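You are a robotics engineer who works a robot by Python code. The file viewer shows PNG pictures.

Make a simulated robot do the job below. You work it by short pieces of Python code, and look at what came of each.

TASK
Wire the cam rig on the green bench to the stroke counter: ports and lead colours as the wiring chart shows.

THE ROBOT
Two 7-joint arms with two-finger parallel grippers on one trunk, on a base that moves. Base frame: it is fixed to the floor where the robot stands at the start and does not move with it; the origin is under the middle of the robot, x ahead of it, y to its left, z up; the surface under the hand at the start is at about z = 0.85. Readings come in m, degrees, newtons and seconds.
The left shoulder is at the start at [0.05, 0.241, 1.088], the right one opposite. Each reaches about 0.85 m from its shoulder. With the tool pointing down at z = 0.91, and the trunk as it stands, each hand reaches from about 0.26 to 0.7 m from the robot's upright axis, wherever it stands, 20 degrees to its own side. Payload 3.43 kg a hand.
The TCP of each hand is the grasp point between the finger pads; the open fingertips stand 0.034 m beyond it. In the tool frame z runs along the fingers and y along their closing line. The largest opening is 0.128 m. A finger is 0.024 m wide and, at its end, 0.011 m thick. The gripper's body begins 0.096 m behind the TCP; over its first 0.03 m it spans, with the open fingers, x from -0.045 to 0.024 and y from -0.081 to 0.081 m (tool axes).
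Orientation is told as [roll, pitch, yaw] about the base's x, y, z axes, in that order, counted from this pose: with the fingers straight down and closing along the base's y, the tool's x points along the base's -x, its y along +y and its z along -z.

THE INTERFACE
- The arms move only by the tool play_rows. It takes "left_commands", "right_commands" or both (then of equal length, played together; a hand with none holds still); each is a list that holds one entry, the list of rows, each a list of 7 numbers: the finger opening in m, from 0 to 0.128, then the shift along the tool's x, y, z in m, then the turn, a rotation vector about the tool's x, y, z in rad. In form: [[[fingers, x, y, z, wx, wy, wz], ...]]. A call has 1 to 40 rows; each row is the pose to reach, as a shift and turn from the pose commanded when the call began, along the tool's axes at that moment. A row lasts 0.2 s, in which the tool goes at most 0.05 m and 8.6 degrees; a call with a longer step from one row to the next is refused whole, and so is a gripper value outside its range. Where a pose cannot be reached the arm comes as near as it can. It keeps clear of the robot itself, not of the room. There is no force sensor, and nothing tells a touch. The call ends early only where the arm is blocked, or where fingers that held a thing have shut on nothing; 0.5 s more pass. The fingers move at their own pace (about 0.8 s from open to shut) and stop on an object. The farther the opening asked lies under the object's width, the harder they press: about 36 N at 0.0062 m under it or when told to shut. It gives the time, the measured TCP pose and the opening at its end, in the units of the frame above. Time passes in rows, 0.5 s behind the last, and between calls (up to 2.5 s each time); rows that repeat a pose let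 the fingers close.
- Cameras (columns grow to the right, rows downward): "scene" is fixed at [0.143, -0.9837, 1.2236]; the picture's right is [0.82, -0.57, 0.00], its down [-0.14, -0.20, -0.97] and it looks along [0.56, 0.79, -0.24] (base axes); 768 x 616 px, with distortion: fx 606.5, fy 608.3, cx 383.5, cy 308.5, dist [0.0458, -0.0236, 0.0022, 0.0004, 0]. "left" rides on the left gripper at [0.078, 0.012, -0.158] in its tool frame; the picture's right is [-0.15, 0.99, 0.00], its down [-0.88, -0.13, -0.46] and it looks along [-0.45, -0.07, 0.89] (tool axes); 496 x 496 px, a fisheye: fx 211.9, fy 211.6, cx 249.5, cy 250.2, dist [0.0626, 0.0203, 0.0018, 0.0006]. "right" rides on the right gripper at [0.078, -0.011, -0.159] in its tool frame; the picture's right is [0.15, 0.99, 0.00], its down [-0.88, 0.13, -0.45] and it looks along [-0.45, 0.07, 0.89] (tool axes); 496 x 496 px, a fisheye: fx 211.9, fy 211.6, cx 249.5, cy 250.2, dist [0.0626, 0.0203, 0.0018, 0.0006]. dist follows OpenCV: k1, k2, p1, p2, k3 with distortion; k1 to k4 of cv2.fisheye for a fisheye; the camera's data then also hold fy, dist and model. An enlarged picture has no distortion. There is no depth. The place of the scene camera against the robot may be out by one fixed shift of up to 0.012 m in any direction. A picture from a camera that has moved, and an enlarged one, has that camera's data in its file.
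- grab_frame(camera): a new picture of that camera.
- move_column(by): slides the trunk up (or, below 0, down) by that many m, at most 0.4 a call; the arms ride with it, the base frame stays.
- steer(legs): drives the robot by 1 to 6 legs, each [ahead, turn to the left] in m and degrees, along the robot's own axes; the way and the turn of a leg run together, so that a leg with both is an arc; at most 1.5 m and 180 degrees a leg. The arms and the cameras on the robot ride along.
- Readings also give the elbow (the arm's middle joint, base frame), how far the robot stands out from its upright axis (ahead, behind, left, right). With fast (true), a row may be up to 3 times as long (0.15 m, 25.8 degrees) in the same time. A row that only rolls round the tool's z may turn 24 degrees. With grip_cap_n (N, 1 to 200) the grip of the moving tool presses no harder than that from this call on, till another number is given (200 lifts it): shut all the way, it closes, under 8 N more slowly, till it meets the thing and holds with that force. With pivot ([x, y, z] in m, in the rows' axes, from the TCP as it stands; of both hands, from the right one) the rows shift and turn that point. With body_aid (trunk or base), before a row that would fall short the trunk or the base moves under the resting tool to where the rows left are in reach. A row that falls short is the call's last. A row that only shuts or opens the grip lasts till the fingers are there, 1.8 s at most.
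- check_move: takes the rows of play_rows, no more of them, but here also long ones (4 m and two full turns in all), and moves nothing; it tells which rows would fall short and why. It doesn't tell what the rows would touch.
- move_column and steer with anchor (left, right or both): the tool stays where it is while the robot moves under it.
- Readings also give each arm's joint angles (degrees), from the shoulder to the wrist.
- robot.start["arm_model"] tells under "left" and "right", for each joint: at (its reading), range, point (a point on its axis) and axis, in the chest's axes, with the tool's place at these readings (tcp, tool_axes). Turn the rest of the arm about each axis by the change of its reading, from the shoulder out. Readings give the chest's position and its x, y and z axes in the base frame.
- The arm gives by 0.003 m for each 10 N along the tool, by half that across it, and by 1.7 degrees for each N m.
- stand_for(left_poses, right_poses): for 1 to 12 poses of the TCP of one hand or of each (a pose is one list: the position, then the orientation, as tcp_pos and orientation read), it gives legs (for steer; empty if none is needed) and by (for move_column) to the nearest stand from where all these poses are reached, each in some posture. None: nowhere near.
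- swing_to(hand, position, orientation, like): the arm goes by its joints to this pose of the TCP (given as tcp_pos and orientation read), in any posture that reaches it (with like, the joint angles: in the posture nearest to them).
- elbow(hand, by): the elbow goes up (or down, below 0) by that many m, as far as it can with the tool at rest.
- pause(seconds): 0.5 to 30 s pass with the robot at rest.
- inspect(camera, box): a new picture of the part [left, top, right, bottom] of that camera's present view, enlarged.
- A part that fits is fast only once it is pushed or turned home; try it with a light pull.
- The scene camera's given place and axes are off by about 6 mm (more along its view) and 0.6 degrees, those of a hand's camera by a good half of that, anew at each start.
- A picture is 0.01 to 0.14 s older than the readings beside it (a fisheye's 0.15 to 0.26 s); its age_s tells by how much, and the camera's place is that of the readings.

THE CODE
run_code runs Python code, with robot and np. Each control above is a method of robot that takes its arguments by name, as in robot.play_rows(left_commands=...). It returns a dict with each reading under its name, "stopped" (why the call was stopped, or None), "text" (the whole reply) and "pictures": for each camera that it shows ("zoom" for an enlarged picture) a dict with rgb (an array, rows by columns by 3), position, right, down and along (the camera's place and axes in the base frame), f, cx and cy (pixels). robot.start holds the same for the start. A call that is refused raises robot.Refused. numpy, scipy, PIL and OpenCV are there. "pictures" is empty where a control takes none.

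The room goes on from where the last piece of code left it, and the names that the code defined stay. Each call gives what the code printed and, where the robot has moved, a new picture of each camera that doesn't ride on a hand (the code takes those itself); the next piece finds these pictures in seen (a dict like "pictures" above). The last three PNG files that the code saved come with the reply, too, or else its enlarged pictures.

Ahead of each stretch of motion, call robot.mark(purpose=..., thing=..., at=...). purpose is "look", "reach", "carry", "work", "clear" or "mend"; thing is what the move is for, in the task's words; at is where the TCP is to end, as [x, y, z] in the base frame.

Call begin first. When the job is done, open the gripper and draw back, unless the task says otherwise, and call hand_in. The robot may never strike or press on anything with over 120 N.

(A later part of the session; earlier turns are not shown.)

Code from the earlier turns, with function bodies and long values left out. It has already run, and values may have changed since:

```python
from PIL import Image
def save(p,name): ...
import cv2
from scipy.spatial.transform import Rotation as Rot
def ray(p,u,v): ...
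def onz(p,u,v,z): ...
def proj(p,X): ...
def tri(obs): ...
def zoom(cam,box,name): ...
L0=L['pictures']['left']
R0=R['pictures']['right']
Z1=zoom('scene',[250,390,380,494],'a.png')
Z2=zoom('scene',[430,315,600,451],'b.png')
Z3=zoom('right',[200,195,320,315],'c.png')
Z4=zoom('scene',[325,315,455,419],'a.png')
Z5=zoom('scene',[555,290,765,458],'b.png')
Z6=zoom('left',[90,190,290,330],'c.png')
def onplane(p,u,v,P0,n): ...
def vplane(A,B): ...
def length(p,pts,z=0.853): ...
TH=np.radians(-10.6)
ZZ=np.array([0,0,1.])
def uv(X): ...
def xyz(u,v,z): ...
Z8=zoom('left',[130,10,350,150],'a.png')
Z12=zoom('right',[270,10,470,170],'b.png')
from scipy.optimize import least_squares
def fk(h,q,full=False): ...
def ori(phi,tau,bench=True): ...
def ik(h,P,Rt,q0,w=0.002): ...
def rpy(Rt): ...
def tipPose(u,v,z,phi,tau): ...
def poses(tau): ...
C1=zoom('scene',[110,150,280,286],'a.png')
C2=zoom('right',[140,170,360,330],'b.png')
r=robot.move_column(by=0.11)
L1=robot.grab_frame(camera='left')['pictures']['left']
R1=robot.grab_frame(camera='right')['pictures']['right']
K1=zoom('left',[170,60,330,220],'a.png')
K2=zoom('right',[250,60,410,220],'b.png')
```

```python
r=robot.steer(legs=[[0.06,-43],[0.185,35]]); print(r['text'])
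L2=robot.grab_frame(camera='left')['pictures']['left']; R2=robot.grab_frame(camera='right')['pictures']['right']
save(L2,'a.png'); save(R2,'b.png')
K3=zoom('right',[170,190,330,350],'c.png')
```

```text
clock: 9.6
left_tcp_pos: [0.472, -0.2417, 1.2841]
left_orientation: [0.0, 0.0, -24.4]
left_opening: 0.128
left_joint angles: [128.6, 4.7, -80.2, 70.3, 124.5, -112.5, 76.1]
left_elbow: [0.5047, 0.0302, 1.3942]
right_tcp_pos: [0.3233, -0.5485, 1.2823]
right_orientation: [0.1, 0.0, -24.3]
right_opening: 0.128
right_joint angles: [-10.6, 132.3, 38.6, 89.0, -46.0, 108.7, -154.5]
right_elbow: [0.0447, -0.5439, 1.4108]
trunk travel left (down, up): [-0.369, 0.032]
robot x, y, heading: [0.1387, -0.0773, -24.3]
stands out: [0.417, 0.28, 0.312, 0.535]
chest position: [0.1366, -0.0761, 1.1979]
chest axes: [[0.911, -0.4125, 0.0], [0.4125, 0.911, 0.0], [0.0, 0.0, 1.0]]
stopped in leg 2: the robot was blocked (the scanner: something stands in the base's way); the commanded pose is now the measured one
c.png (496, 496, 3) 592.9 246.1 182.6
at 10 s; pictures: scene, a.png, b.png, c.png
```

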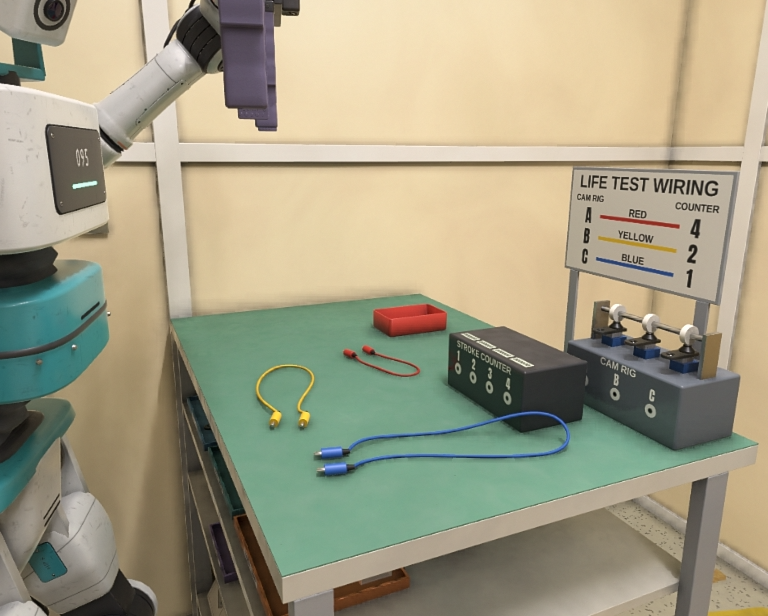

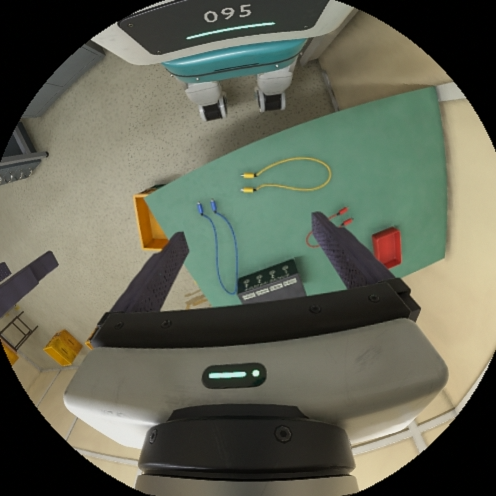

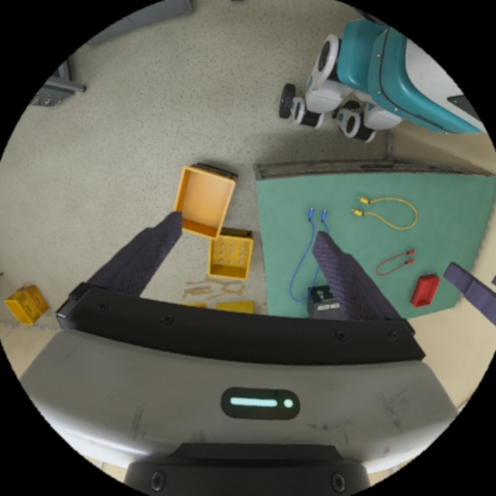

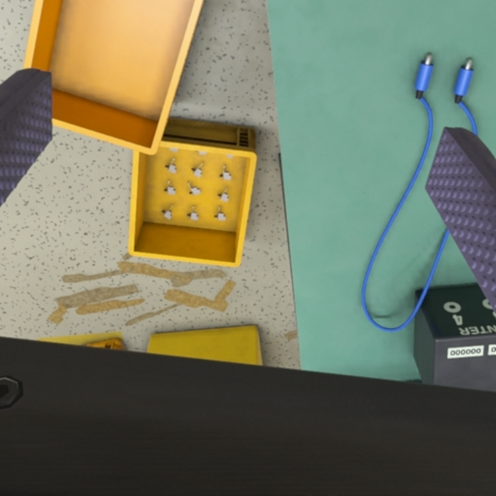

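```python
K4=zoom('left',[180,160,330,310],'a.png')
K5=zoom('left',[285,180,385,280],'b.png')
K6=zoom('right',[290,185,430,325],'c.png')
r=robot.steer(legs=[[0.0,15],[0.05,0]]); print(r['text'])
L3=robot.grab_frame(camera='left')['pictures']['left']; R3=robot.grab_frame(camera='right')['pictures']['right']
print(uv(r['chest position']))
```

```text
a.png (496, 496, 3) 642.7 228.4 301.1
b.png (496, 496, 3) 866.5 -146.8 345.6
c.png (496, 496, 3) 549.9 -106.4 230.8
clock: 12.5
left_tcp_pos: [0.5013, -0.1502, 1.2847]
left_orientation: [0.1, 0.0, -9.4]
left_opening: 0.128
left_joint angles: [128.6, 4.8, -80.2, 70.4, 124.5, -112.5, 76.1]
left_elbow: [0.465, 0.1196, 1.3935]
right_tcp_pos: [0.437, -0.4861, 1.2826]
right_orientation: [0.0, 0.0, -9.4]
right_opening: 0.128
right_joint angles: [-10.5, 132.3, 38.6, 89.1, -46.0, 108.7, -154.4]
right_elbow: [0.1665, -0.5483, 1.408]
trunk travel left (down, up): [-0.369, 0.032]
robot x, y, heading: [0.1367, -0.0741, -9.4]
stands out: [0.417, 0.28, 0.312, 0.535]
chest position: [0.1367, -0.0761, 1.1979]
chest axes: [[0.9864, -0.1642, 0.0], [0.1642, 0.9864, 0.0], [0.0, 0.0, 1.0]]
stopped in leg 2: the robot was blocked (the scanner: something stands in the base's way); the commanded pose is now the measured one
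[ 0.1484 -0.0497  1.1979]
at 12 s; pictures: scene, a.png, b.png, c.png
```

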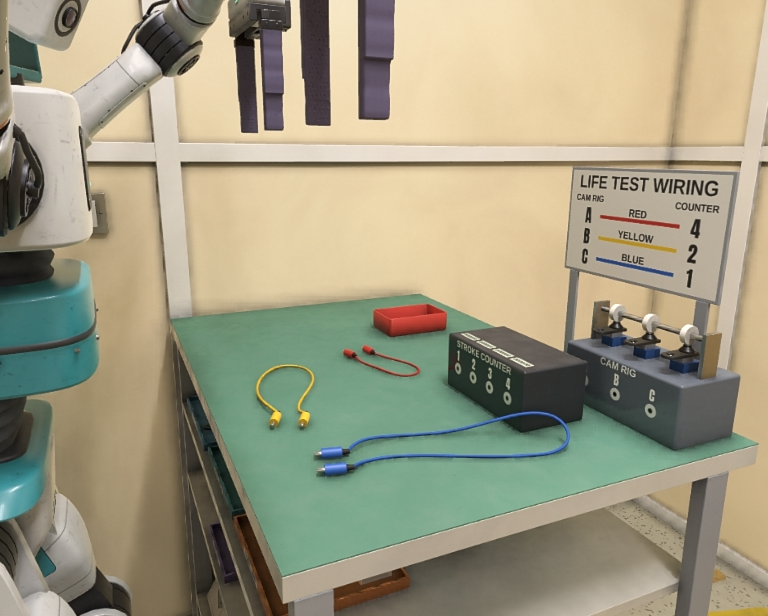

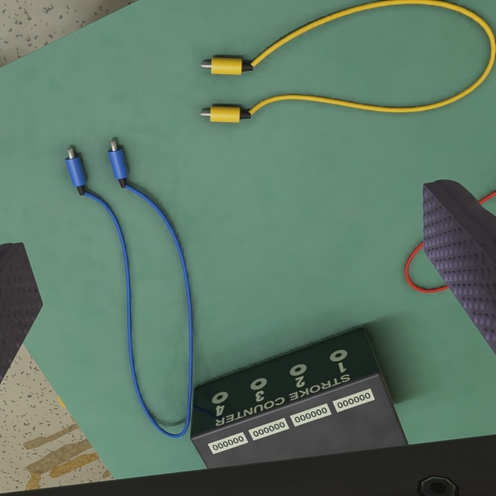

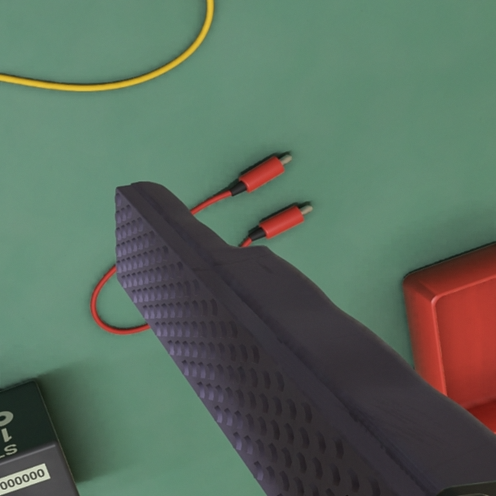

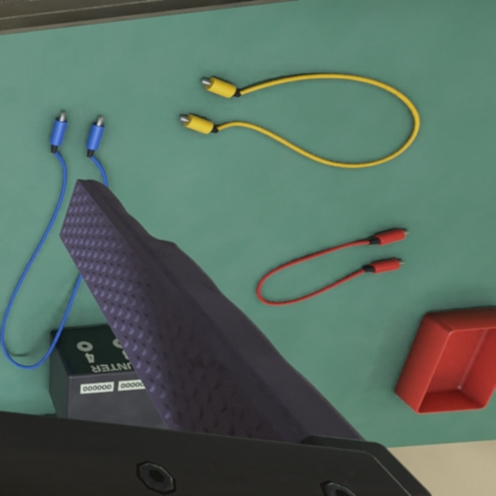

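```python
K7=zoom('left',[140,170,340,320],'a.png')
K8=zoom('right',[220,160,390,330],'b.png')
C3=zoom('scene',[225,30,405,174],'c.png')
for (bu,bv,hd,hz,tau) in [(0.1484,-0.05,25,1.198,30),(0.1484,-0.05,33,1.198,25)]:
    print(bu,bv,hd,hz,tau)
    Rb=Rot.from_euler('z',TH+np.radians(hd)).as_matrix(); Pb=xyz(bu,bv,hz)
    for k,(P,Rt) in poses(tau).items():
        best=None
        for q0 in ([60,60,0,60,0,70,0],[60,60,0,60,0,70,-120],[60,60,0,60,0,70,120],[20,100,40,70,-50,80,0]):
            q,e=ik('right',Rb.T@(P-Pb),Rb.T@Rt,np.array(q0,float))
            if best is None or e<best[1]-1e-3: best=(q,e)
            if e<1e-3:break
        print(' ',k,best[0].round(0),round(best[1],4))
```

```text
a.png (496, 496, 3) 473.2 274.4 261.7
b.png (496, 496, 3) 519.1 80.3 264.5
c.png (614, 768, 3) 2596.4 676.0 1184.5
0.1484 -0.05 25 1.198 30
  cnt [  76.   42.  -61.   47. -111.   97.  -64.] 0.0001
  red1 [ 60.  36. -61.  78. -94.  74. -47.] 0.0
  red2 [ 63.  33. -61.  68. -94.  73. -49.] 0.0
  p4 [  15.   84.  -27.  120. -128.   68.   65.] 0.0
  p1 [  56.   61.  -64.  116. -135.   85.   76.] 0.0
  A [  66.   57.  -66.   66. -120.   63.   36.] 0.0
  C [  56.   65.  -52.   59. -113.   60.   16.] 0.0
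  y1 [  87.   39. -108.  115.  -84.   98. -146.] 0.0
  b1 [ -29.  102.   -1.  107.  -62.   78. -134.] 0.0
0.1484 -0.05 33 1.198 25
  cnt [ 81.  60. -77.  60. -96.  92. -58.] 0.0
  red1 [  53.   45.  -53.   88. -100.   78.  -40.] 0.0
  red2 [ 61.  45. -62.  79. -95.  73. -41.] 0.0
  p4 [ -32.   68.   31.  121. -127.   82.   51.] 0.0
  p1 [  42.   72.  -49.  119. -128.   85.   75.] 0.0
  A [  55.   67.  -50.   69. -118.   70.   32.] 0.0
  C [  50.   77.  -49.   59. -104.   62.   14.] 0.0
  y1 [  77.   55.  -96.  127.  -91.  101. -141.] 0.0001
  b1 [ -49.   63.   44.  116.  -89.  106. -127.] 0.0
at 12 s; pictures: a.png, b.png, c.png
```

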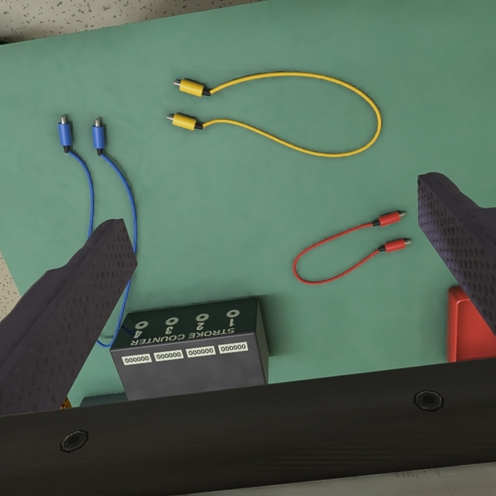

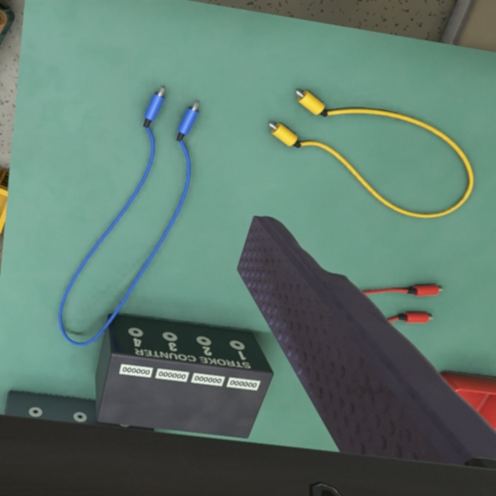

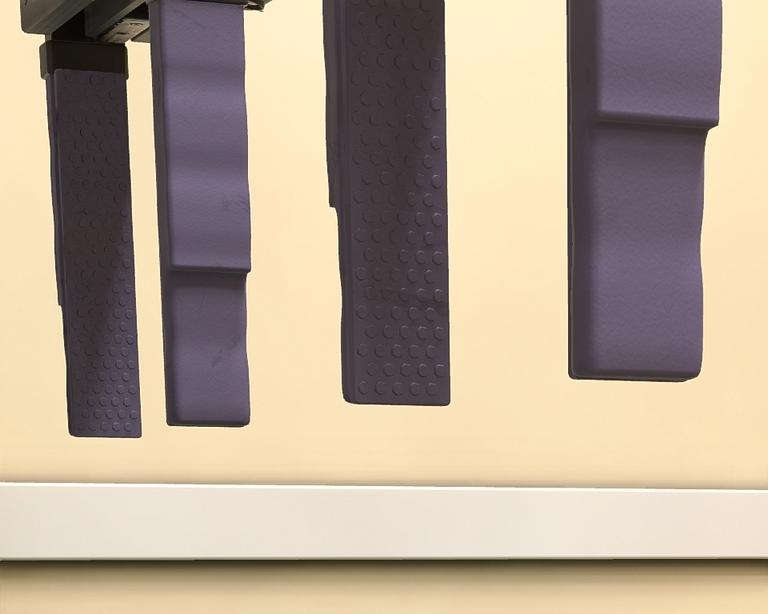

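```python
OBS=[]  # (cam, pic, name, u, v)
def add(cam,p,**k):
    for n,a in k.items(): OBS.append((cam,p,n,a[0],a[1]))
add('scene',Z1,b1p=(394,473),b1t=(617,454),b2p=(376,379),b2t=(588,361),y1p=(133,210),y2p=(307,211))
add('right',Z3,b1t=(75,155),b2t=(133,187),y1p=(346,138),y2p=(296,184),y1t=(392,184),y2t=(343,228))
add('left',Z6,y1p=(210,184),r1p=(430,322),r1t=(396,328))
add('right',K3,b1t=(419,98),b2t=(458,102),p4=(451,307))
add('left',K4,y1p=(201,66),y1t=(252,66),y2p=(200,114),y2t=(249,115),b1p=(69,147),b1t=(82,194),b2p=(112,139),b2t=(124,187),p1=(338,356),p2=(298,370),p3=(259,384),p4=(220,398))
add('left',K5,r1p=(290,157),r1t=(231,191),r2p=(311,207),r2t=(249,237))
add('right',K6,y1p=(202,81),y1t=(240,93),y2p=(181,118),y2t=(218,129),r1t=(370,241),r2t=(364,268),p4=(84,346))
add('left',K7,p1=(233,313),p2=(203,317),p3=(172,321),p4=(141,325),y1p=(173,83),y1t=(210,93),y2p=(166,117),y2t=(202,127),r1p=(405,213),r1t=(373,224),r2p=(411,241),r2t=(378,250))
add('right',K8,p4=(135,332),p3=(169,336),p2=(203,340),p1=(237,345),C=(36,412),B=(80,416),b1t=(147,126),b2t=(180,141),y1t=(326,114),y2t=(299,146))
add('scene',Z2,p1=(127,241),p2=(195,282),p3=(268,327),p4=(349,375))
add('scene',Z4,r1t=(186,244),r2t=(294,227)); add('scene',Z5,C=(350,439),B=(222,380))
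def R_of(o): return Rot.from_euler('xyz',o,degrees=True).as_matrix()@np.diag([-1,1,-1.])
def camR(p): return np.stack([p['right'],p['down'],p['along']],1)
rd={'right':[(R0,[0.3631,-0.3541,1.1732],[0,0,-.1]),(R1,[0.3643,-0.3546,1.2807],[0,.1,-.1]),(R2,[0.3233,-0.5485,1.2823],[.1,0,-24.3]),(R3,[0.437,-0.4861,1.2826],[0,0,-9.4])],
    'left':[(L0,[0.3726,-0.0135,1.1745],[0,-.1,-.1]),(L1,[0.3738,-0.0137,1.2825],[0,-.1,-.1]),(L2,[0.472,-0.2417,1.2841],[0,0,-24.4]),(L3,[0.5013,-0.1502,1.2847],[.1,0,-9.4])]}
MT={}
for h in rd:
    ts=[R_of(o).T@(p['position']-P) for p,P,o in rd[h]]; Rs=Rot.from_matrix([R_of(o).T@camR(p) for p,P,o in rd[h]])
    print(h,np.array(ts),np.degrees((Rs*Rs.mean().inv()).as_rotvec()),[p['position'] for p,_,_ in rd[h]])
    MT[h]=(np.mean(ts,0),Rs.mean().as_matrix())
def toolof(h,p):
    Rt=camR(p)@MT[h][1].T; Rt=Rot.from_matrix(Rt).as_matrix(); return p['position']-Rt@MT[h][0],Rt
FIX=[]  # (cam,pic,X,u,v,sigma)
def addfix(cam,p,h,hp,loc,a,s=0.0008):
    P,Rt=toolof(h,hp); FIX.append((cam,p,P+Rt@np.array(loc),a[0],a[1],s))
for p,h,hp,a,b in [(C1,'right',R0,(358,352),(454,349)),(C1,'left',L0,(83,247),(155,245)),(C3,'right',R3,(350,403),(450,405)),(C3,'left',L3,(72,437),(141,437))]:
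    addfix('scene',p,h,hp,[0.012,0.064,0.034],a);addfix('scene',p,h,hp,[-0.012,0.064,0.034],b)
for loc,a in [([.012,-.064,.034],(107,170)),([-.012,-.064,.034],(108,216)),([.012,.064,.034],(388,209)),([-.012,.064,.034],(376,253))]: addfix('right',C2,'right',R0,loc,a)
CAL={c:np.zeros(6) for c in('scene','left','right')}
def cor(cam,p,c=None):
    c=CAL[cam] if c is None else c; Rc=camR(p); q=dict(p); q['position']=p['position']+Rc@c[:3]; R2_=Rc@Rot.from_rotvec(c[3:]).as_matrix()
    q['right'],q['down'],q['along']=R2_.T; return q
def BA(verbose=True):
    global PT
    names=sorted({o[2] for o in OBS if sum(x[2]==o[2] for x in OBS)>1}); ob=[o for o in OBS if o[2] in names]
    X0=np.array([tri([(o[1],o[3],o[4]) for o in ob if o[2]==n])[0] for n in names]); cams=['scene','left','right']
    pr=np.r_[[.007]*3,[.008]*3,[.003]*3,[.005]*3,[.003]*3,[.005]*3]
    def one(cs,Rs,cam,p,X,u,v):
        i=cams.index(cam); c=Rs[i].T@(camR(p).T@(X-p['position'])-cs[i][:3])
        return np.array([c[0]-c[2]*(u-p['cx'])/p['f'],c[1]-c[2]*(v-p['cy'])/p['f']])
    def f(x):
        cs=x[:18].reshape(3,6);Rs=Rot.from_rotvec(cs[:,3:]).as_matrix();X=x[18:].reshape(-1,3)
        return np.concatenate([one(cs,Rs,o[0],o[1],X[names.index(o[2])],o[3],o[4])/0.0008 for o in ob]+[one(cs,Rs,*o[:5])/o[5] for o in FIX]+[x[:18]/pr])
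    s=least_squares(f,np.r_[np.zeros(18),X0.ravel()],loss='soft_l1',x_scale=0.001)
    for i,c in enumerate(cams): CAL[c]=s.x[6*i:6*i+6]; print(c,CAL[c][:3]*1000,np.degrees(CAL[c][3:]))
    PT=dict(zip(names,s.x[18:].reshape(-1,3))); print('rms',np.sqrt((s.fun[:2*len(ob)]**2).mean()),'fix',s.fun[2*len(ob):-18].round(1))
    if verbose:
        for n in names: print(n,PT[n],uv(PT[n]))
BA()
d=PT['p1']-PT['p4'];print(np.degrees(np.arctan2(d[1],d[0]))-90)
```

```text
right [[ 0.0773 -0.0119 -0.1577]
 [ 0.0769 -0.0111 -0.1585]
 [ 0.0785 -0.0122 -0.1586]
 [ 0.0775 -0.0117 -0.1591]] [[-0.1011  0.0394 -0.104 ]
 [-0.0157 -0.0975 -0.0611]
 [ 0.0995 -0.028   0.0444]
 [ 0.0173  0.0861  0.1207]] [array([ 0.2858, -0.3659,  1.3309]), array([ 0.2877, -0.3656,  1.4393]), array([ 0.2466, -0.5276,  1.4409]), array([ 0.3586, -0.485 ,  1.4417])]
left [[ 0.0772  0.0116 -0.1575]
 [ 0.0782  0.0113 -0.1595]
 [ 0.0778  0.0092 -0.1582]
 [ 0.076   0.0106 -0.1578]] [[ 0.0212 -0.0522 -0.0412]
 [-0.0792  0.0708 -0.1303]
 [-0.0149 -0.0342  0.0377]
 [ 0.0729  0.0156  0.1338]] [array([ 0.2951, -0.0018,  1.3319]), array([ 0.2953, -0.0023,  1.4419]), array([ 0.4049, -0.2012,  1.4423]), array([ 0.428 , -0.1276,  1.4425])]
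scene [-1.408  -1.0012 -3.1143] [-0.5264 -0.5442 -0.1459]
left [ 1.9898 -1.277  -2.4895] [-0.143  -0.1408  0.4017]
right [ 1.086  -1.2162  9.4293] [ 0.07   -0.4343  0.2201]
rms 0.7529591258325585 fix [ 0.8  1.  -0.  -0.1  0.7  1.   0.2  0.3  0.2 -0.2 -0.7 -0.2 -0.1 -1.2
 -0.6 -0.9  0.8 -0.4  0.5  1.6  0.4 -0.9 -1.   0.1]
B [ 0.8739 -0.5002  0.8873] [ 0.951  -0.3309  0.8873]
C [ 0.8655 -0.5606  0.8868] [ 0.9538 -0.3918  0.8868]
b1p [ 0.4455 -0.3993  0.8554] [ 0.5113 -0.3105  0.8554]
b1t [ 0.4871 -0.4168  0.855 ] [ 0.5555 -0.3201  0.855 ]
b2p [ 0.4614 -0.3618  0.8552] [ 0.5201 -0.2708  0.8552]
b2t [ 0.5034 -0.3794  0.8548] [ 0.5647 -0.2804  0.8548]
p1 [ 0.7583 -0.2959  0.8874] [ 0.7998 -0.1513  0.8874]
p2 [ 0.7509 -0.3388  0.8867] [ 0.8005 -0.1949  0.8867]
p3 [ 0.7434 -0.3821  0.8869] [ 0.801  -0.2389  0.8869]
p4 [ 0.7356 -0.4261  0.8877] [ 0.8015 -0.2835  0.8877]
r1p [ 0.7041 -0.0309  0.8487] [0.6977 0.0991 0.8487]
r1t [ 0.7014 -0.0764  0.8564] [0.7035 0.0539 0.8564]
r2p [ 0.7483 -0.0308  0.8467] [0.7412 0.1074 0.8467]
r2t [ 0.7422 -0.0778  0.8542] [0.7439 0.06   0.8542]
y1p [ 0.4535 -0.258   0.8557] [ 0.4932 -0.1702  0.8557]
y1t [ 0.478  -0.2215  0.855 ] [ 0.5106 -0.1298  0.855 ]
y2p [ 0.4865 -0.2816  0.8563] [ 0.53   -0.1873  0.8563]
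y2t [ 0.5113 -0.2453  0.8569] [ 0.5477 -0.1471  0.8569]
-9.8810636369967
at 12 s; pictures: none, as the robot has not moved
```

```python
TH=np.radians(-9.7); U=np.array([np.cos(TH),np.sin(TH),0]); V=np.array([-np.sin(TH),np.cos(TH),0])
from scipy.interpolate import PchipInterpolator
ST={}   # commanded pose of right hand
LOG=[]
def meas(r,h='right'): return np.array(r[h+'_tcp_pos']),R_of(r[h+'_orientation'])
def angles(Rt,near=0):
    y=Rt[:,1]; d=np.cross(ZZ,y); phi=np.degrees(np.arctan2(d@V,d@U)); phi+=360*round((near-phi)/360)
    d/=np.linalg.norm(d); return phi,np.degrees(np.arctan2(Rt[:,2]@d,-Rt[2,2]))
def sync(r,phi_near):
    P,Rt=meas(r); phi,tau=angles(Rt,phi_near); ST['w']=np.r_[uv(P),phi,tau,ST['w'][5] if 'w' in ST else r['right_opening']]
def W2T(w): return xyz(*w[:3]),ori(w[3],w[4])
def plan(wps,vmax=0.04,amax=7.8,hold=0,ease=2.5):
    W=np.array([ST['w']]+[np.array(w,float) for w in wps])
    def cost(D): return np.maximum(np.maximum(np.linalg.norm(D[:,:3],axis=1)/vmax,np.hypot(D[:,3],D[:,4])/amax),1e-6)
    s=np.r_[0,np.cumsum(cost(np.diff(W,axis=0))**0.75)]
    Q=PchipInterpolator(s,W)(np.linspace(0,s[-1],600)); c=np.r_[0,np.cumsum(cost(np.diff(Q,axis=0)))]
    n=1
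    while True:
        k=np.arange(n)+0.5; sp=np.minimum(1,np.minimum(k+.3,n-k+.3)/ease)
        if sp.sum()>=c[-1]: break
        n+=1
    t=np.cumsum(sp)/sp.sum()*c[-1]
    out=np.stack([np.interp(t,c,Q[:,i]) for i in range(6)],1); out[-1]=W[-1]
    return np.array(list(out)+[W[-1]]*hold)
def rows_of(ws):
    P0,R0_=W2T(ST['w']); rows=[]
    for w in ws:
        P,Rt=W2T(w); rows.append([float(np.clip(w[5],0,0.128))]+list(map(float,R0_.T@(P-P0)))+list(map(float,Rot.from_matrix(R0_.T@Rt).as_rotvec())))
    return rows
def play(ws,**kw):
    global last
    for i in range(0,len(ws),40):
        part=ws[i:i+40]
        r=robot.play_rows(right_commands=[rows_of(part)],**kw); last=r
        P,Rt=meas(r); Pc,Rc=W2T(part[-1])
        print('t',r['clock'],'n',len(part),'err mm',(uv(P-Pc)*1000).round(1),'deg',uv(np.degrees(Rot.from_matrix(Rt@Rc.T).as_rotvec())).round(2),'open',r['right_opening'],'q',r['right_joint angles'],'chest',r['chest position'])
        ST['w']=np.array(part[-1]); LOG.append((ST['w'].copy(),P,Rt))
        if r['stopped']:
            print('STOPPED',r['text']); sync(r,part[-1][3]); break
    return r
def go(wps,vmax=0.04,amax=7.8,hold=0,check=True,**kw):
    ws=plan(wps,vmax,amax,hold)
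    if check:
        c=robot.check_move(right_commands=[rows_of(ws[:40])])
        if 'every row is in reach' not in c['text']: print('CHECK',c['text']); raise RuntimeError('not in reach')
    return play(ws,**kw)
for n in ('p1','p4','B','C'): print(n,uv(PT[n]))
cc=uv((PT['p1']+PT['p4'])/2)+[0.055,0,0]; print(cc)
robot.mark(purpose='reach',thing='stroke counter',at=list(map(float,xyz(cc[0],cc[1],0.94))))
r=robot.steer(legs=[[0.0,30]]); print(r['text'])
sync(r,210); print(ST)
ws=plan([[cc[0]-0.08,cc[1],1.10,105,0,0.128],[cc[0],cc[1],1.0,90,0,0.128]])
print(len(ws),robot.check_move(right_commands=[rows_of(ws)])['text'])
```

```text
p1 [ 0.7973 -0.1639  0.8874]
p4 [ 0.7969 -0.2961  0.8877]
B [ 0.9456 -0.3458  0.8873]
C [ 0.9476 -0.4067  0.8868]
[ 0.8521 -0.23    0.8875]
clock: 14.6
left_tcp_pos: [0.4914, 0.0392, 1.2841]
left_orientation: [0.0, 0.0, 20.0]
left_opening: 0.128
left_joint angles: [128.5, 4.8, -80.1, 70.4, 124.5, -112.5, 76.1]
left_elbow: [0.3257, 0.2587, 1.3933]
right_tcp_pos: [0.5997, -0.2847, 1.2836]
right_orientation: [0.0, 0.0, 20.1]
right_opening: 0.128
right_joint angles: [-10.5, 132.3, 38.6, 89.2, -46.0, 108.7, -154.4]
right_elbow: [0.3972, -0.4742, 1.4076]
trunk travel left (down, up): [-0.369, 0.032]
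robot x, y, heading: [0.1386, -0.0784, 20.0]
stands out: [0.417, 0.28, 0.312, 0.535]
chest position: [0.1367, -0.0759, 1.1979]
chest axes: [[0.9393, 0.3432, 0.0], [-0.3432, 0.9393, -0.0002], [0.0, 0.0002, 1.0]]
{'w': array([  0.6391,  -0.1796,   1.2836, 209.8   ,   0.    ,   0.128 ])}
19 every row is in reach
at 15 s; pictures: scene
```

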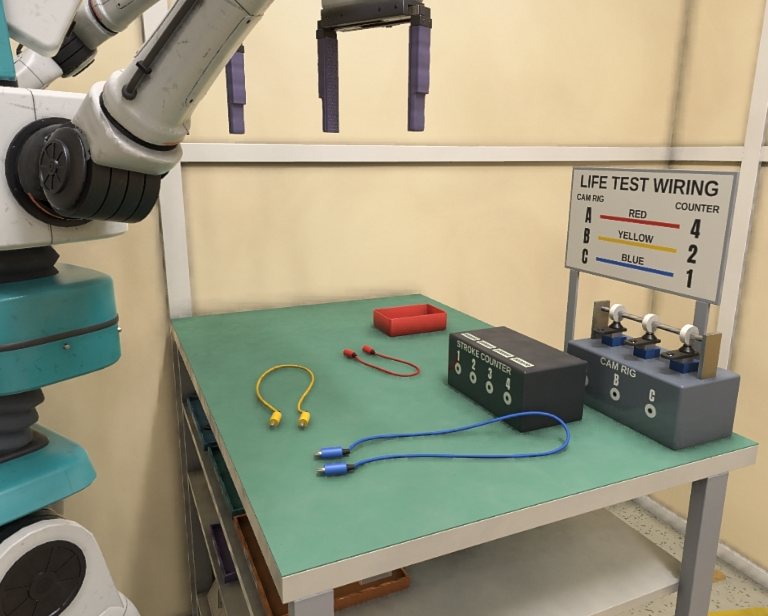

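```python
ST['w']=np.r_[uv([0.6000,-0.2840,1.2823]),209.77,0,0.128]
R4=robot.grab_frame(camera='right')['pictures']['right']
K9=zoom('right',[150,200,290,340],'a.png')
r=go([[cc[0]-0.06,cc[1],1.10,110,0,0.128],[cc[0],cc[1],0.995,90,0,0.128]])
R5=robot.grab_frame(camera='right')['pictures']['right']
K10=zoom('right',[40,100,360,380],'b.png')
C4=zoom('scene',[440,270,640,430],'c.png')
print(uv(toolof('right',R5)[0]))
```

```text
a.png (496, 496, 3) 678.0 357.2 173.6
t 18.8 n 18 err mm [-0.1  1.6  2.7] deg [ 0.1 -0.  -0. ] open 0.128 q [-51.9, 136.5, 17.0, 62.5, -42.7, 69.4, -68.2] chest [0.1367, -0.076, 1.1979]
b.png (496, 496, 3) 221.5 350.9 270.1
c.png (614, 768, 3) 2341.8 -216.3 148.1
[ 0.8528 -0.2295  0.9971]
at 19 s; pictures: scene, a.png, b.png, c.png
```

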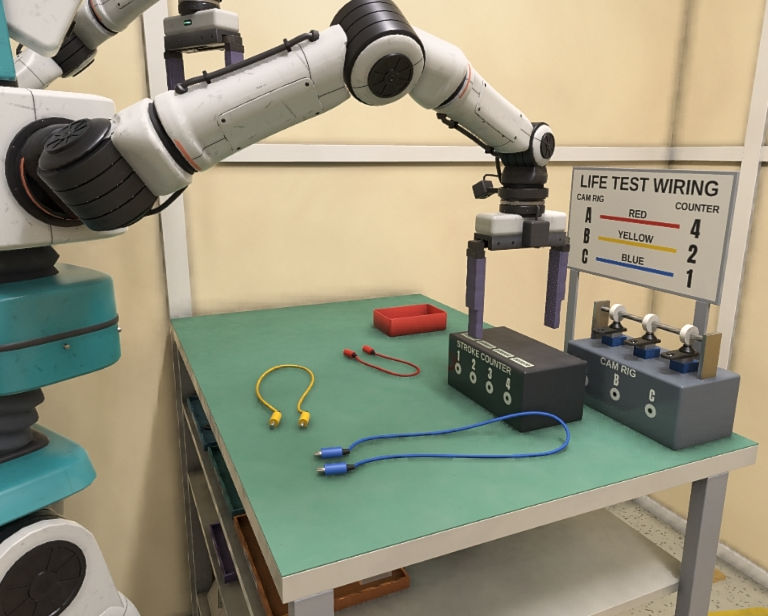

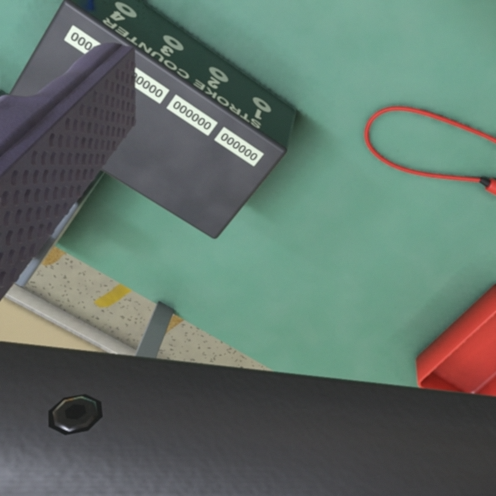

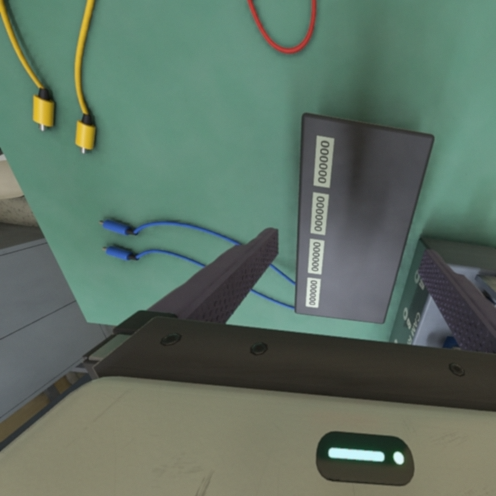

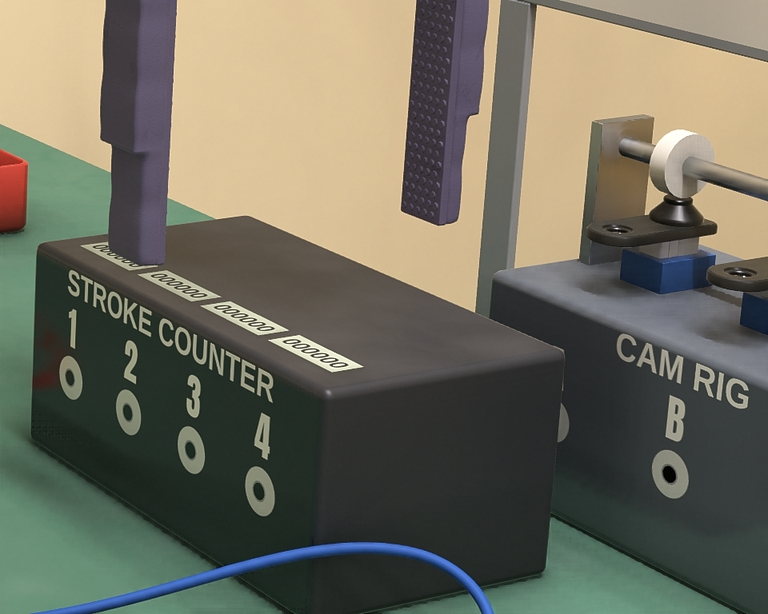

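```python
K11=zoom('right',[170,120,340,290],'a.png')
C5=zoom('scene',[445,300,573,402],'b.png')
K12=zoom('right',[20,10,220,210],'c.png')
```

```text
a.png (496, 496, 3) 529.6 230.3 386.2
b.png (614, 768, 3) 3658.6 -370.3 52.6
c.png (496, 496, 3) 247.6 530.8 530.8
at 19 s; pictures: a.png, b.png, c.png
```

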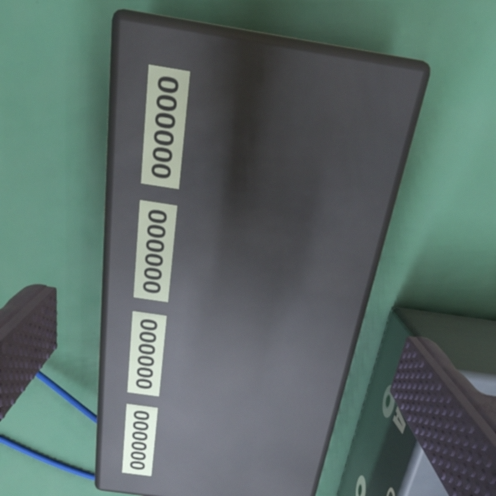

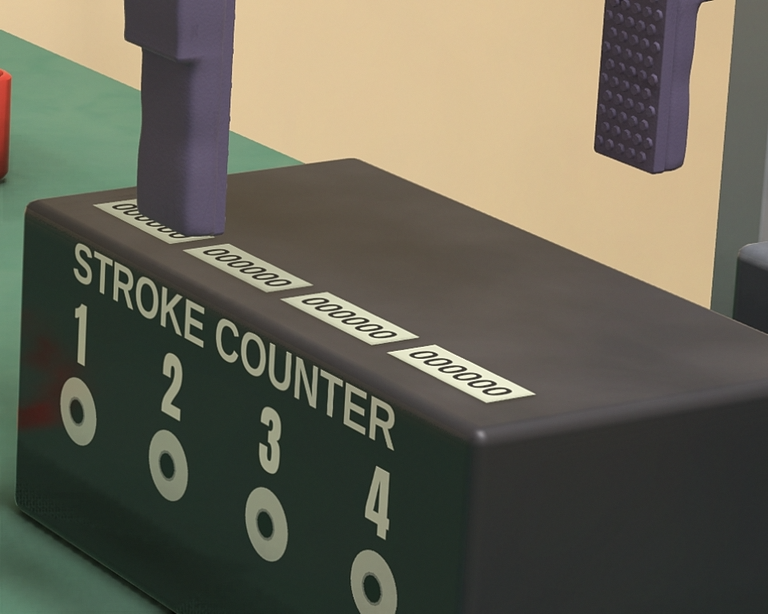

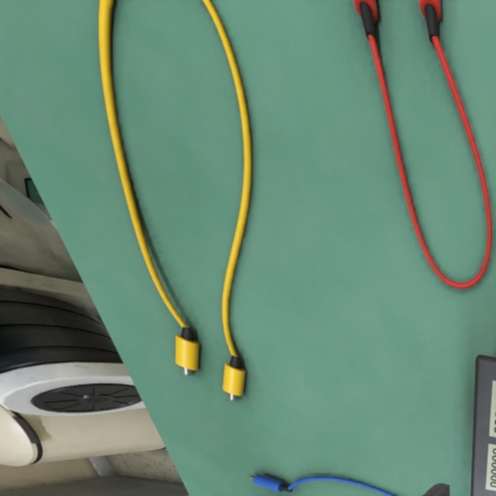

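```python
add('right',K11,l1a=(149,64),l4f=(122,474),l4b=(153,477),l3a=(132,311),l2b=(168,303),B=(360,487))
add('scene',C5,l1a=(93,206),l4f=(487,403),l4b=(536,394),l3a=(281,299),l2b=(312,285))
add('right',K9,l1a=(253,167),l4f=(72,24),l4b=(63,39),l2b=(165,108),p1=(262,104),p2=(218,74),p3=(172,42),p4=(125,10),r2t=(480,181))
add('right',K12,y1p=(186,375),y2p=(232,400),r1t=(371,35),r2t=(435,37),b2t=(289,489))
addfix('scene',C5,'right',R5,[0.012,0.064,0.034],(594,151)); addfix('scene',C5,'right',R5,[-0.012,0.064,0.034],(653,174))
BA()
k=cor('right',K11)
for a in [(112,20),(96,485),(430,70),(322,490),(56,287),(57,346),(410,336),(391,388)]: print(a,uv(onz(k,*a,0.935)),uv(onz(k,*a,0.963)))
print('rig base',uv(onz(k,393,306,.849)),uv(onz(k,341,490,.849)))
print('A',uv(onz(k,388,401,PT['B'][2])))
```

```text
scene [-1.4496 -0.8431 -2.5734] [-0.4362 -0.4978 -0.4037]
left [ 2.8747 -0.8428 -4.3805] [-0.2812 -0.0809  0.4735]
right [ 2.0699 -0.4249  7.2336] [-0.026  -0.4958  0.2268]
rms 1.444487655060573 fix [ 0.4  0.8 -0.4 -0.2  0.3  0.3 -0.1 -0.3  0.6  0.3 -0.3  0.4  0.4 -1.
 -0.  -0.5  0.8 -1.3  0.5  0.4 -1.4 -2.  -2.7 -1.4 -2.9 -1.7 -2.3 -1.4]
B [ 0.8767 -0.4994  0.8887] [ 0.9483 -0.3445  0.8887]
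C [ 0.8667 -0.5605  0.8895] [ 0.9488 -0.4065  0.8895]
b1p [ 0.4473 -0.399   0.8556] [ 0.5081 -0.3179  0.8556]
b1t [ 0.4887 -0.4164  0.8554] [ 0.5519 -0.3281  0.8554]
b2p [ 0.4632 -0.3615  0.8554] [ 0.5175 -0.2782  0.8554]
b2t [ 0.5046 -0.3788  0.8562] [ 0.5612 -0.2884  0.8562]
l1a [ 0.7784 -0.2784  0.9396] [ 0.8142 -0.1433  0.9396]
l2b [ 0.777  -0.3625  0.9399] [ 0.8269 -0.2264  0.9399]
l3a [ 0.7618 -0.3657  0.9395] [ 0.8125 -0.2322  0.9395]
l4b [ 0.7617 -0.4498  0.94  ] [ 0.8266 -0.315   0.94  ]
l4f [ 0.7474 -0.4475  0.9401] [ 0.8121 -0.3152  0.9401]
p1 [ 0.7603 -0.2952  0.8888] [ 0.7992 -0.1628  0.8888]
p2 [ 0.753  -0.3385  0.8883] [ 0.7993 -0.2068  0.8883]
p3 [ 0.7453 -0.3821  0.8885] [ 0.799  -0.2511  0.8885]
p4 [ 0.7378 -0.4258  0.8892] [ 0.799  -0.2954  0.8892]
r1p [ 0.7064 -0.0297  0.85  ] [0.7013 0.0898 0.85  ]
r1t [ 0.705  -0.0751  0.8559] [0.7076 0.0448 0.8559]
r2p [ 0.7516 -0.0292  0.8468] [0.7458 0.0979 0.8468]
r2t [ 0.7461 -0.0759  0.8539] [0.7483 0.0509 0.8539]
y1p [ 0.4552 -0.2573  0.8554] [ 0.4921 -0.1769  0.8554]
y1t [ 0.4795 -0.2204  0.8555] [ 0.5098 -0.1365  0.8555]
y2p [ 0.4886 -0.2808  0.8556] [ 0.529  -0.1945  0.8556]
y2t [ 0.513  -0.2444  0.8573] [ 0.5468 -0.1544  0.8573]
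(112, 20) [ 0.7993 -0.132   0.935 ] [ 0.8051 -0.135   0.963 ]
(96, 485) [ 0.7984 -0.3279  0.935 ] [ 0.8043 -0.3052  0.963 ]
(430, 70) [ 0.9092 -0.1314  0.935 ] [ 0.9006 -0.1344  0.963 ]
(322, 490) [ 0.9114 -0.3149  0.935 ] [ 0.9025 -0.2939  0.963 ]
(56, 287) [ 0.7796 -0.2275  0.935 ] [ 0.788  -0.2179  0.963 ]
(57, 346) [ 0.7798 -0.2542  0.935 ] [ 0.7881 -0.2412  0.963 ]
(410, 336) [ 0.9311 -0.2282  0.935 ] [ 0.9196 -0.2185  0.963 ]
(391, 388) [ 0.9299 -0.2539  0.935 ] [ 0.9186 -0.2408  0.963 ]
rig base [ 0.9509 -0.2408  0.849 ] [ 0.952  -0.3775  0.849 ]
A [ 0.9492 -0.2835  0.8887]
at 19 s; pictures: none, as the robot has not moved
```

```python
CC0=np.array([0.8545,-0.2305])
u0=cc[0]+0.001
r=go([[u0,cc[1],0.933,90,0,0.128]],vmax=0.02)
r=play(np.array([[u0,cc[1],0.933,90,0,0.10]]))
G0=zoom('scene',[470,345,598,447],'a.png')
robot.mark(purpose='work',thing='stroke counter',at=list(map(float,xyz(u0-0.04,cc[1]+0.013,0.933))))
r=go([[u0-0.005,cc[1]+0.0016,0.933,90,0,0.10]],vmax=0.004)
G1=zoom('scene',[470,345,598,447],'b.png')
def shift(p,q,box,m=40):
    l,t,r_,b=box; T=p['rgb'][t:b,l:r_]; l0=max(l-m,0);t0=max(t-m,0); S=q['rgb'][t0:b+m,l0:r_+m]
    c=cv2.matchTemplate(S,T,cv2.TM_CCOEFF_NORMED); y,x=np.unravel_index(c.argmax(),c.shape)
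    sub=lambda a,b,c_:0.5*(a-c_)/(a-2*b+c_)
    dx=sub(*c[y,x-1:x+2]) if 0<x<c.shape[1]-1 else 0; dy=sub(*c[y-1:y+2,x]) if 0<y<c.shape[0]-1 else 0
    return round(float(x+dx+l0-l),2),round(float(y+dy+t0-t),2),round(float(c.max()),2)
print(shift(G0,G1,(190,200,260,360)))
```

```text
t 20.3 n 6 err mm [ 0.2 -1.3  0.4] deg [ 0.1 -0.  -0. ] open 0.128 q [-59.7, 135.8, 17.8, 62.5, -42.5, 62.1, -68.6] chest [0.1368, -0.0761, 1.1979]
t 21.1 n 1 err mm [ 0.1 -1.3  0.4] deg [ 0.1 -0.  -0. ] open 0.1099 q [-59.7, 135.8, 17.8, 62.5, -42.5, 62.1, -68.6] chest [0.1367, -0.0761, 1.1979]
a.png (614, 768, 3) 3665.4 -520.7 -216.8
t 22.1 n 3 err mm [ 5.  -2.8  0.3] deg [-0.2 -0.2 -0.1] open 0.1099 q [-59.1, 135.8, 17.5, 63.3, -42.9, 61.8, -67.9] chest [0.1386, -0.0765, 1.198]
b.png (614, 768, 3) 3665.4 -520.7 -216.8
(-0.67, -0.0, 0.99)
at 22 s; pictures: scene, a.png, b.png
```

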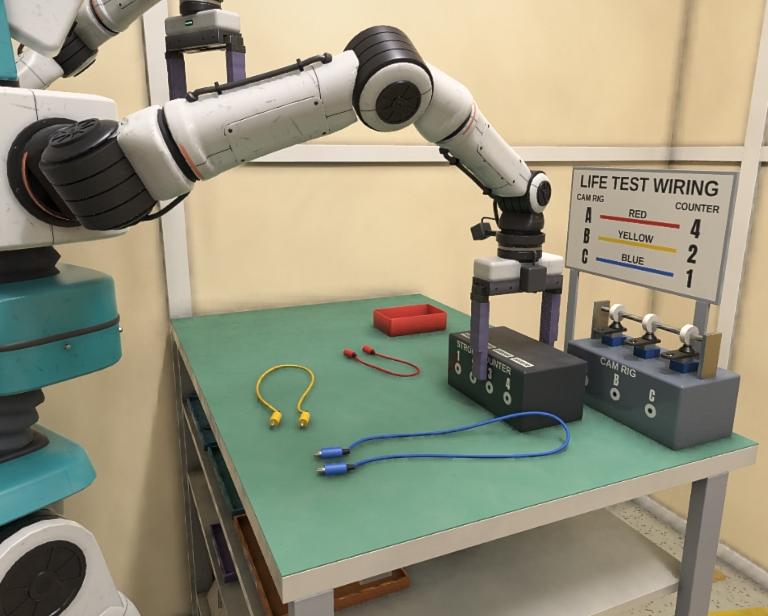

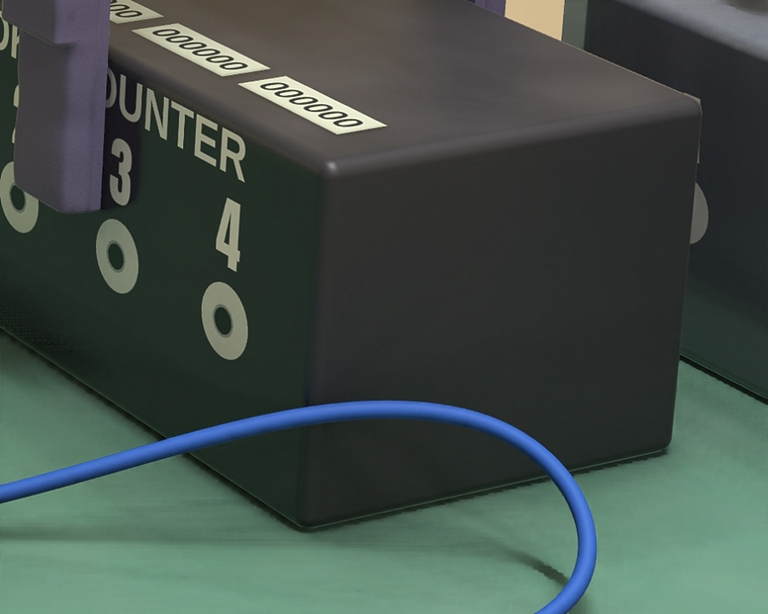

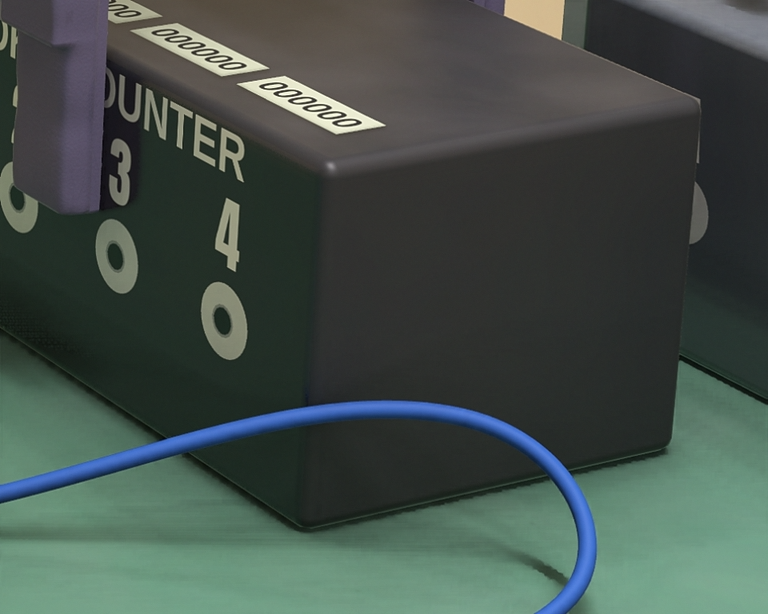

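```python
for nm,b in [('4',(190,200,260,360)),('label',(235,70,390,140)),('back corner',(660,80,715,130)),('bottom back',(630,420,690,465)),('bottom front',(270,490,350,540)),('cable',(520,440,610,600)),('rig corner',(560,0,640,40)),('rig base',(690,350,760,410))]:
    print(nm,shift(G0,G1,b,8))
d=np.abs(G0['rgb'].astype(float)-G1['rgb']).sum(2); Image.fromarray(np.clip(d*3,0,255).astype('uint8')).save('a.png')
print(last['text'])
```

```text
4 (-0.67, -0.0, 0.99)
label (-1.03, -0.08, 1.0)
back corner (-0.66, -1.02, 0.97)
bottom back (-0.07, -0.86, 0.99)
bottom front (-0.13, 0.01, 1.0)
cable (-0.03, -0.12, 1.0)
rig corner (-0.03, 0.0, 1.0)
rig base (0.0, 0.0, 1.0)
clock: 22.1
left_tcp_pos: [0.4927, 0.0393, 1.2841]
left_orientation: [0.1, 0.1, 20.0]
left_opening: 0.128
left_joint angles: [128.6, 4.8, -80.1, 70.4, 124.5, -112.5, 76.1]
left_elbow: [0.3257, 0.2567, 1.3942]
right_tcp_pos: [0.802, -0.3716, 0.9333]
right_orientation: [0.2, -0.2, -99.8]
right_opening: 0.1099
right_joint angles: [-59.1, 135.8, 17.5, 63.3, -42.9, 61.8, -67.9]
right_elbow: [0.5328, -0.4137, 1.2993]
right joints allow a turn about the tool's z of: [250.0, -110.0]
trunk travel left (down, up): [-0.369, 0.032]
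robot x, y, heading: [0.1387, -0.0785, 20.0]
stands out: [0.592, 0.28, 0.311, 0.558]
chest position: [0.1386, -0.0765, 1.198]
chest axes: [[0.9392, 0.3435, -0.001], [-0.3435, 0.9392, 0.001], [0.0013, -0.0006, 1.0]]
at 22 s; pictures: a.png
```

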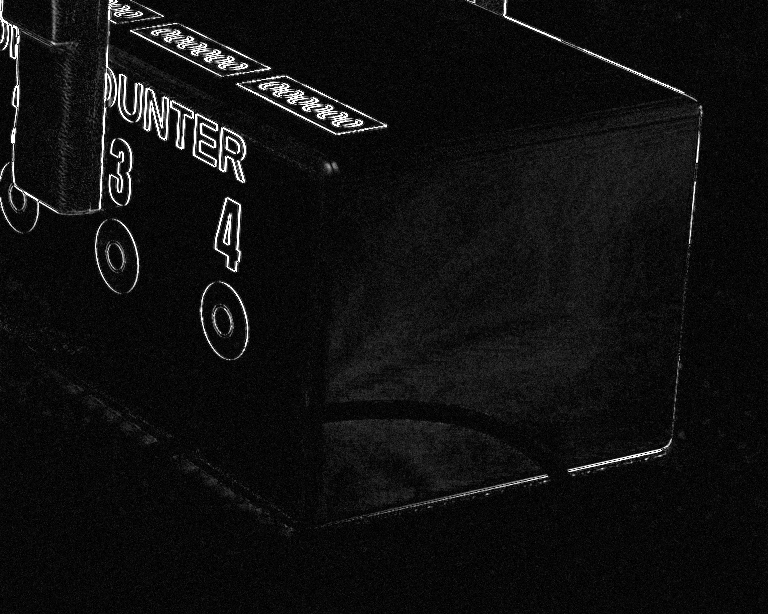

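```python
robot.mark(purpose='carry',thing='stroke counter',at=list(map(float,xyz(u0-0.04,cc[1]+0.013,0.933))))
r=go([[u0-0.005,cc[1]+0.002,0.946,90,0,0.10]],vmax=0.008)
G2=zoom('scene',[470,345,598,447],'a.png')
s1=shift(G0,G2,(190,200,260,360),70); s2=shift(G0,G2,(630,420,690,465),70); print(s1,s2)
if s1[1]<-8 and s2[1]<-8:
    r=go([[u0-0.04,cc[1]+0.013,0.945,90,0,0.10]],vmax=0.012)
    G3=zoom('scene',[420,320,620,480],'b.png')
```

```text
t 23.3 n 4 err mm [  0.   -1.9 -13.3] deg [-0.2 -0.1  0. ] open 0.1095 q [-57.6, 135.5, 16.6, 65.4, -43.5, 61.3, -67.0] chest [0.1392, -0.0777, 1.1985]
a.png (614, 768, 3) 3665.4 -520.7 -216.8
(-16.42, 3.94, 0.99) (-15.02, 4.53, 0.99)
at 23 s; pictures: scene, a.png
```

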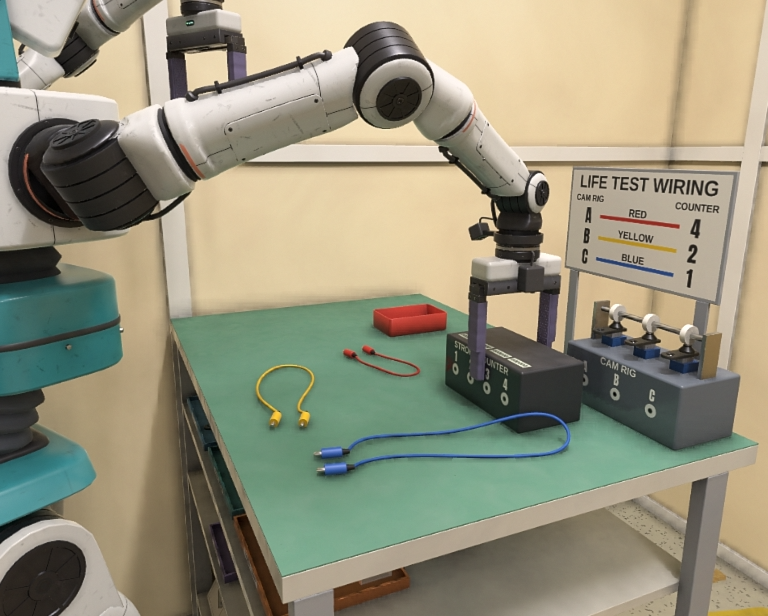

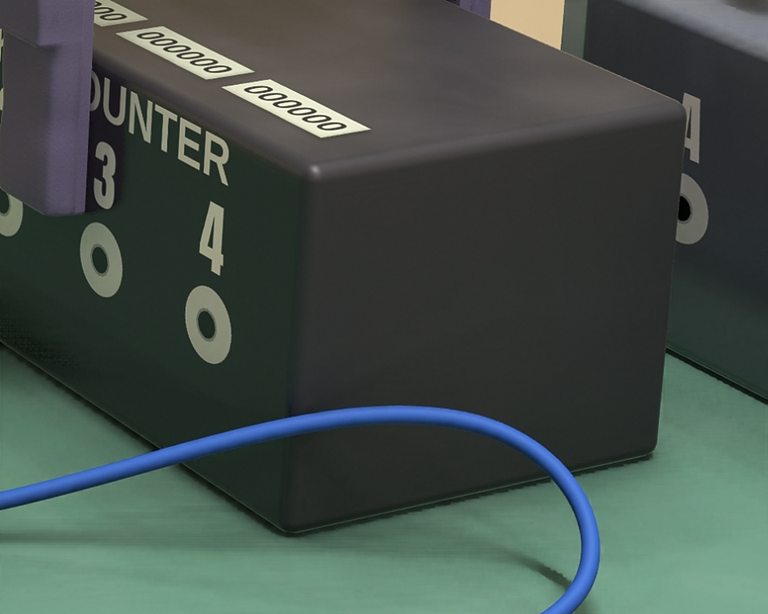

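```python
r=go([[u0-0.04,cc[1]+0.014,0.946,90,0,0.10]],vmax=0.007)
r=go([[u0-0.04,cc[1]+0.014,0.933,90,0,0.10]],vmax=0.008)
G3=zoom('scene',[410,320,670,500],'a.png')
R6=robot.grab_frame(camera='right')['pictures']['right']
K13=zoom('right',[140,90,400,350],'b.png')
G4=zoom('scene',[548,345,676,447],'c.png')
```

```text
t 25.3 n 8 err mm [  1.7  -2.6 -12.3] deg [-0.1  0.  -0.2] open 0.1099 q [-50.7, 134.9, 12.8, 77.3, -46.7, 57.2, -60.1] chest [0.1394, -0.0779, 1.1986]
t 26.6 n 4 err mm [ 0.1 -2.6  0.3] deg [ 0.  0. -0.] open 0.1099 q [-51.5, 134.8, 13.2, 76.7, -46.6, 57.1, -60.5] chest [0.1365, -0.0764, 1.1993]
a.png (614, 768, 3) 1809.4 -78.7 7.6
b.png (496, 496, 3) 301.2 199.3 318.0
c.png (614, 768, 3) 3679.4 -990.3 -216.9
at 27 s; pictures: scene, a.png, b.png, c.png
```

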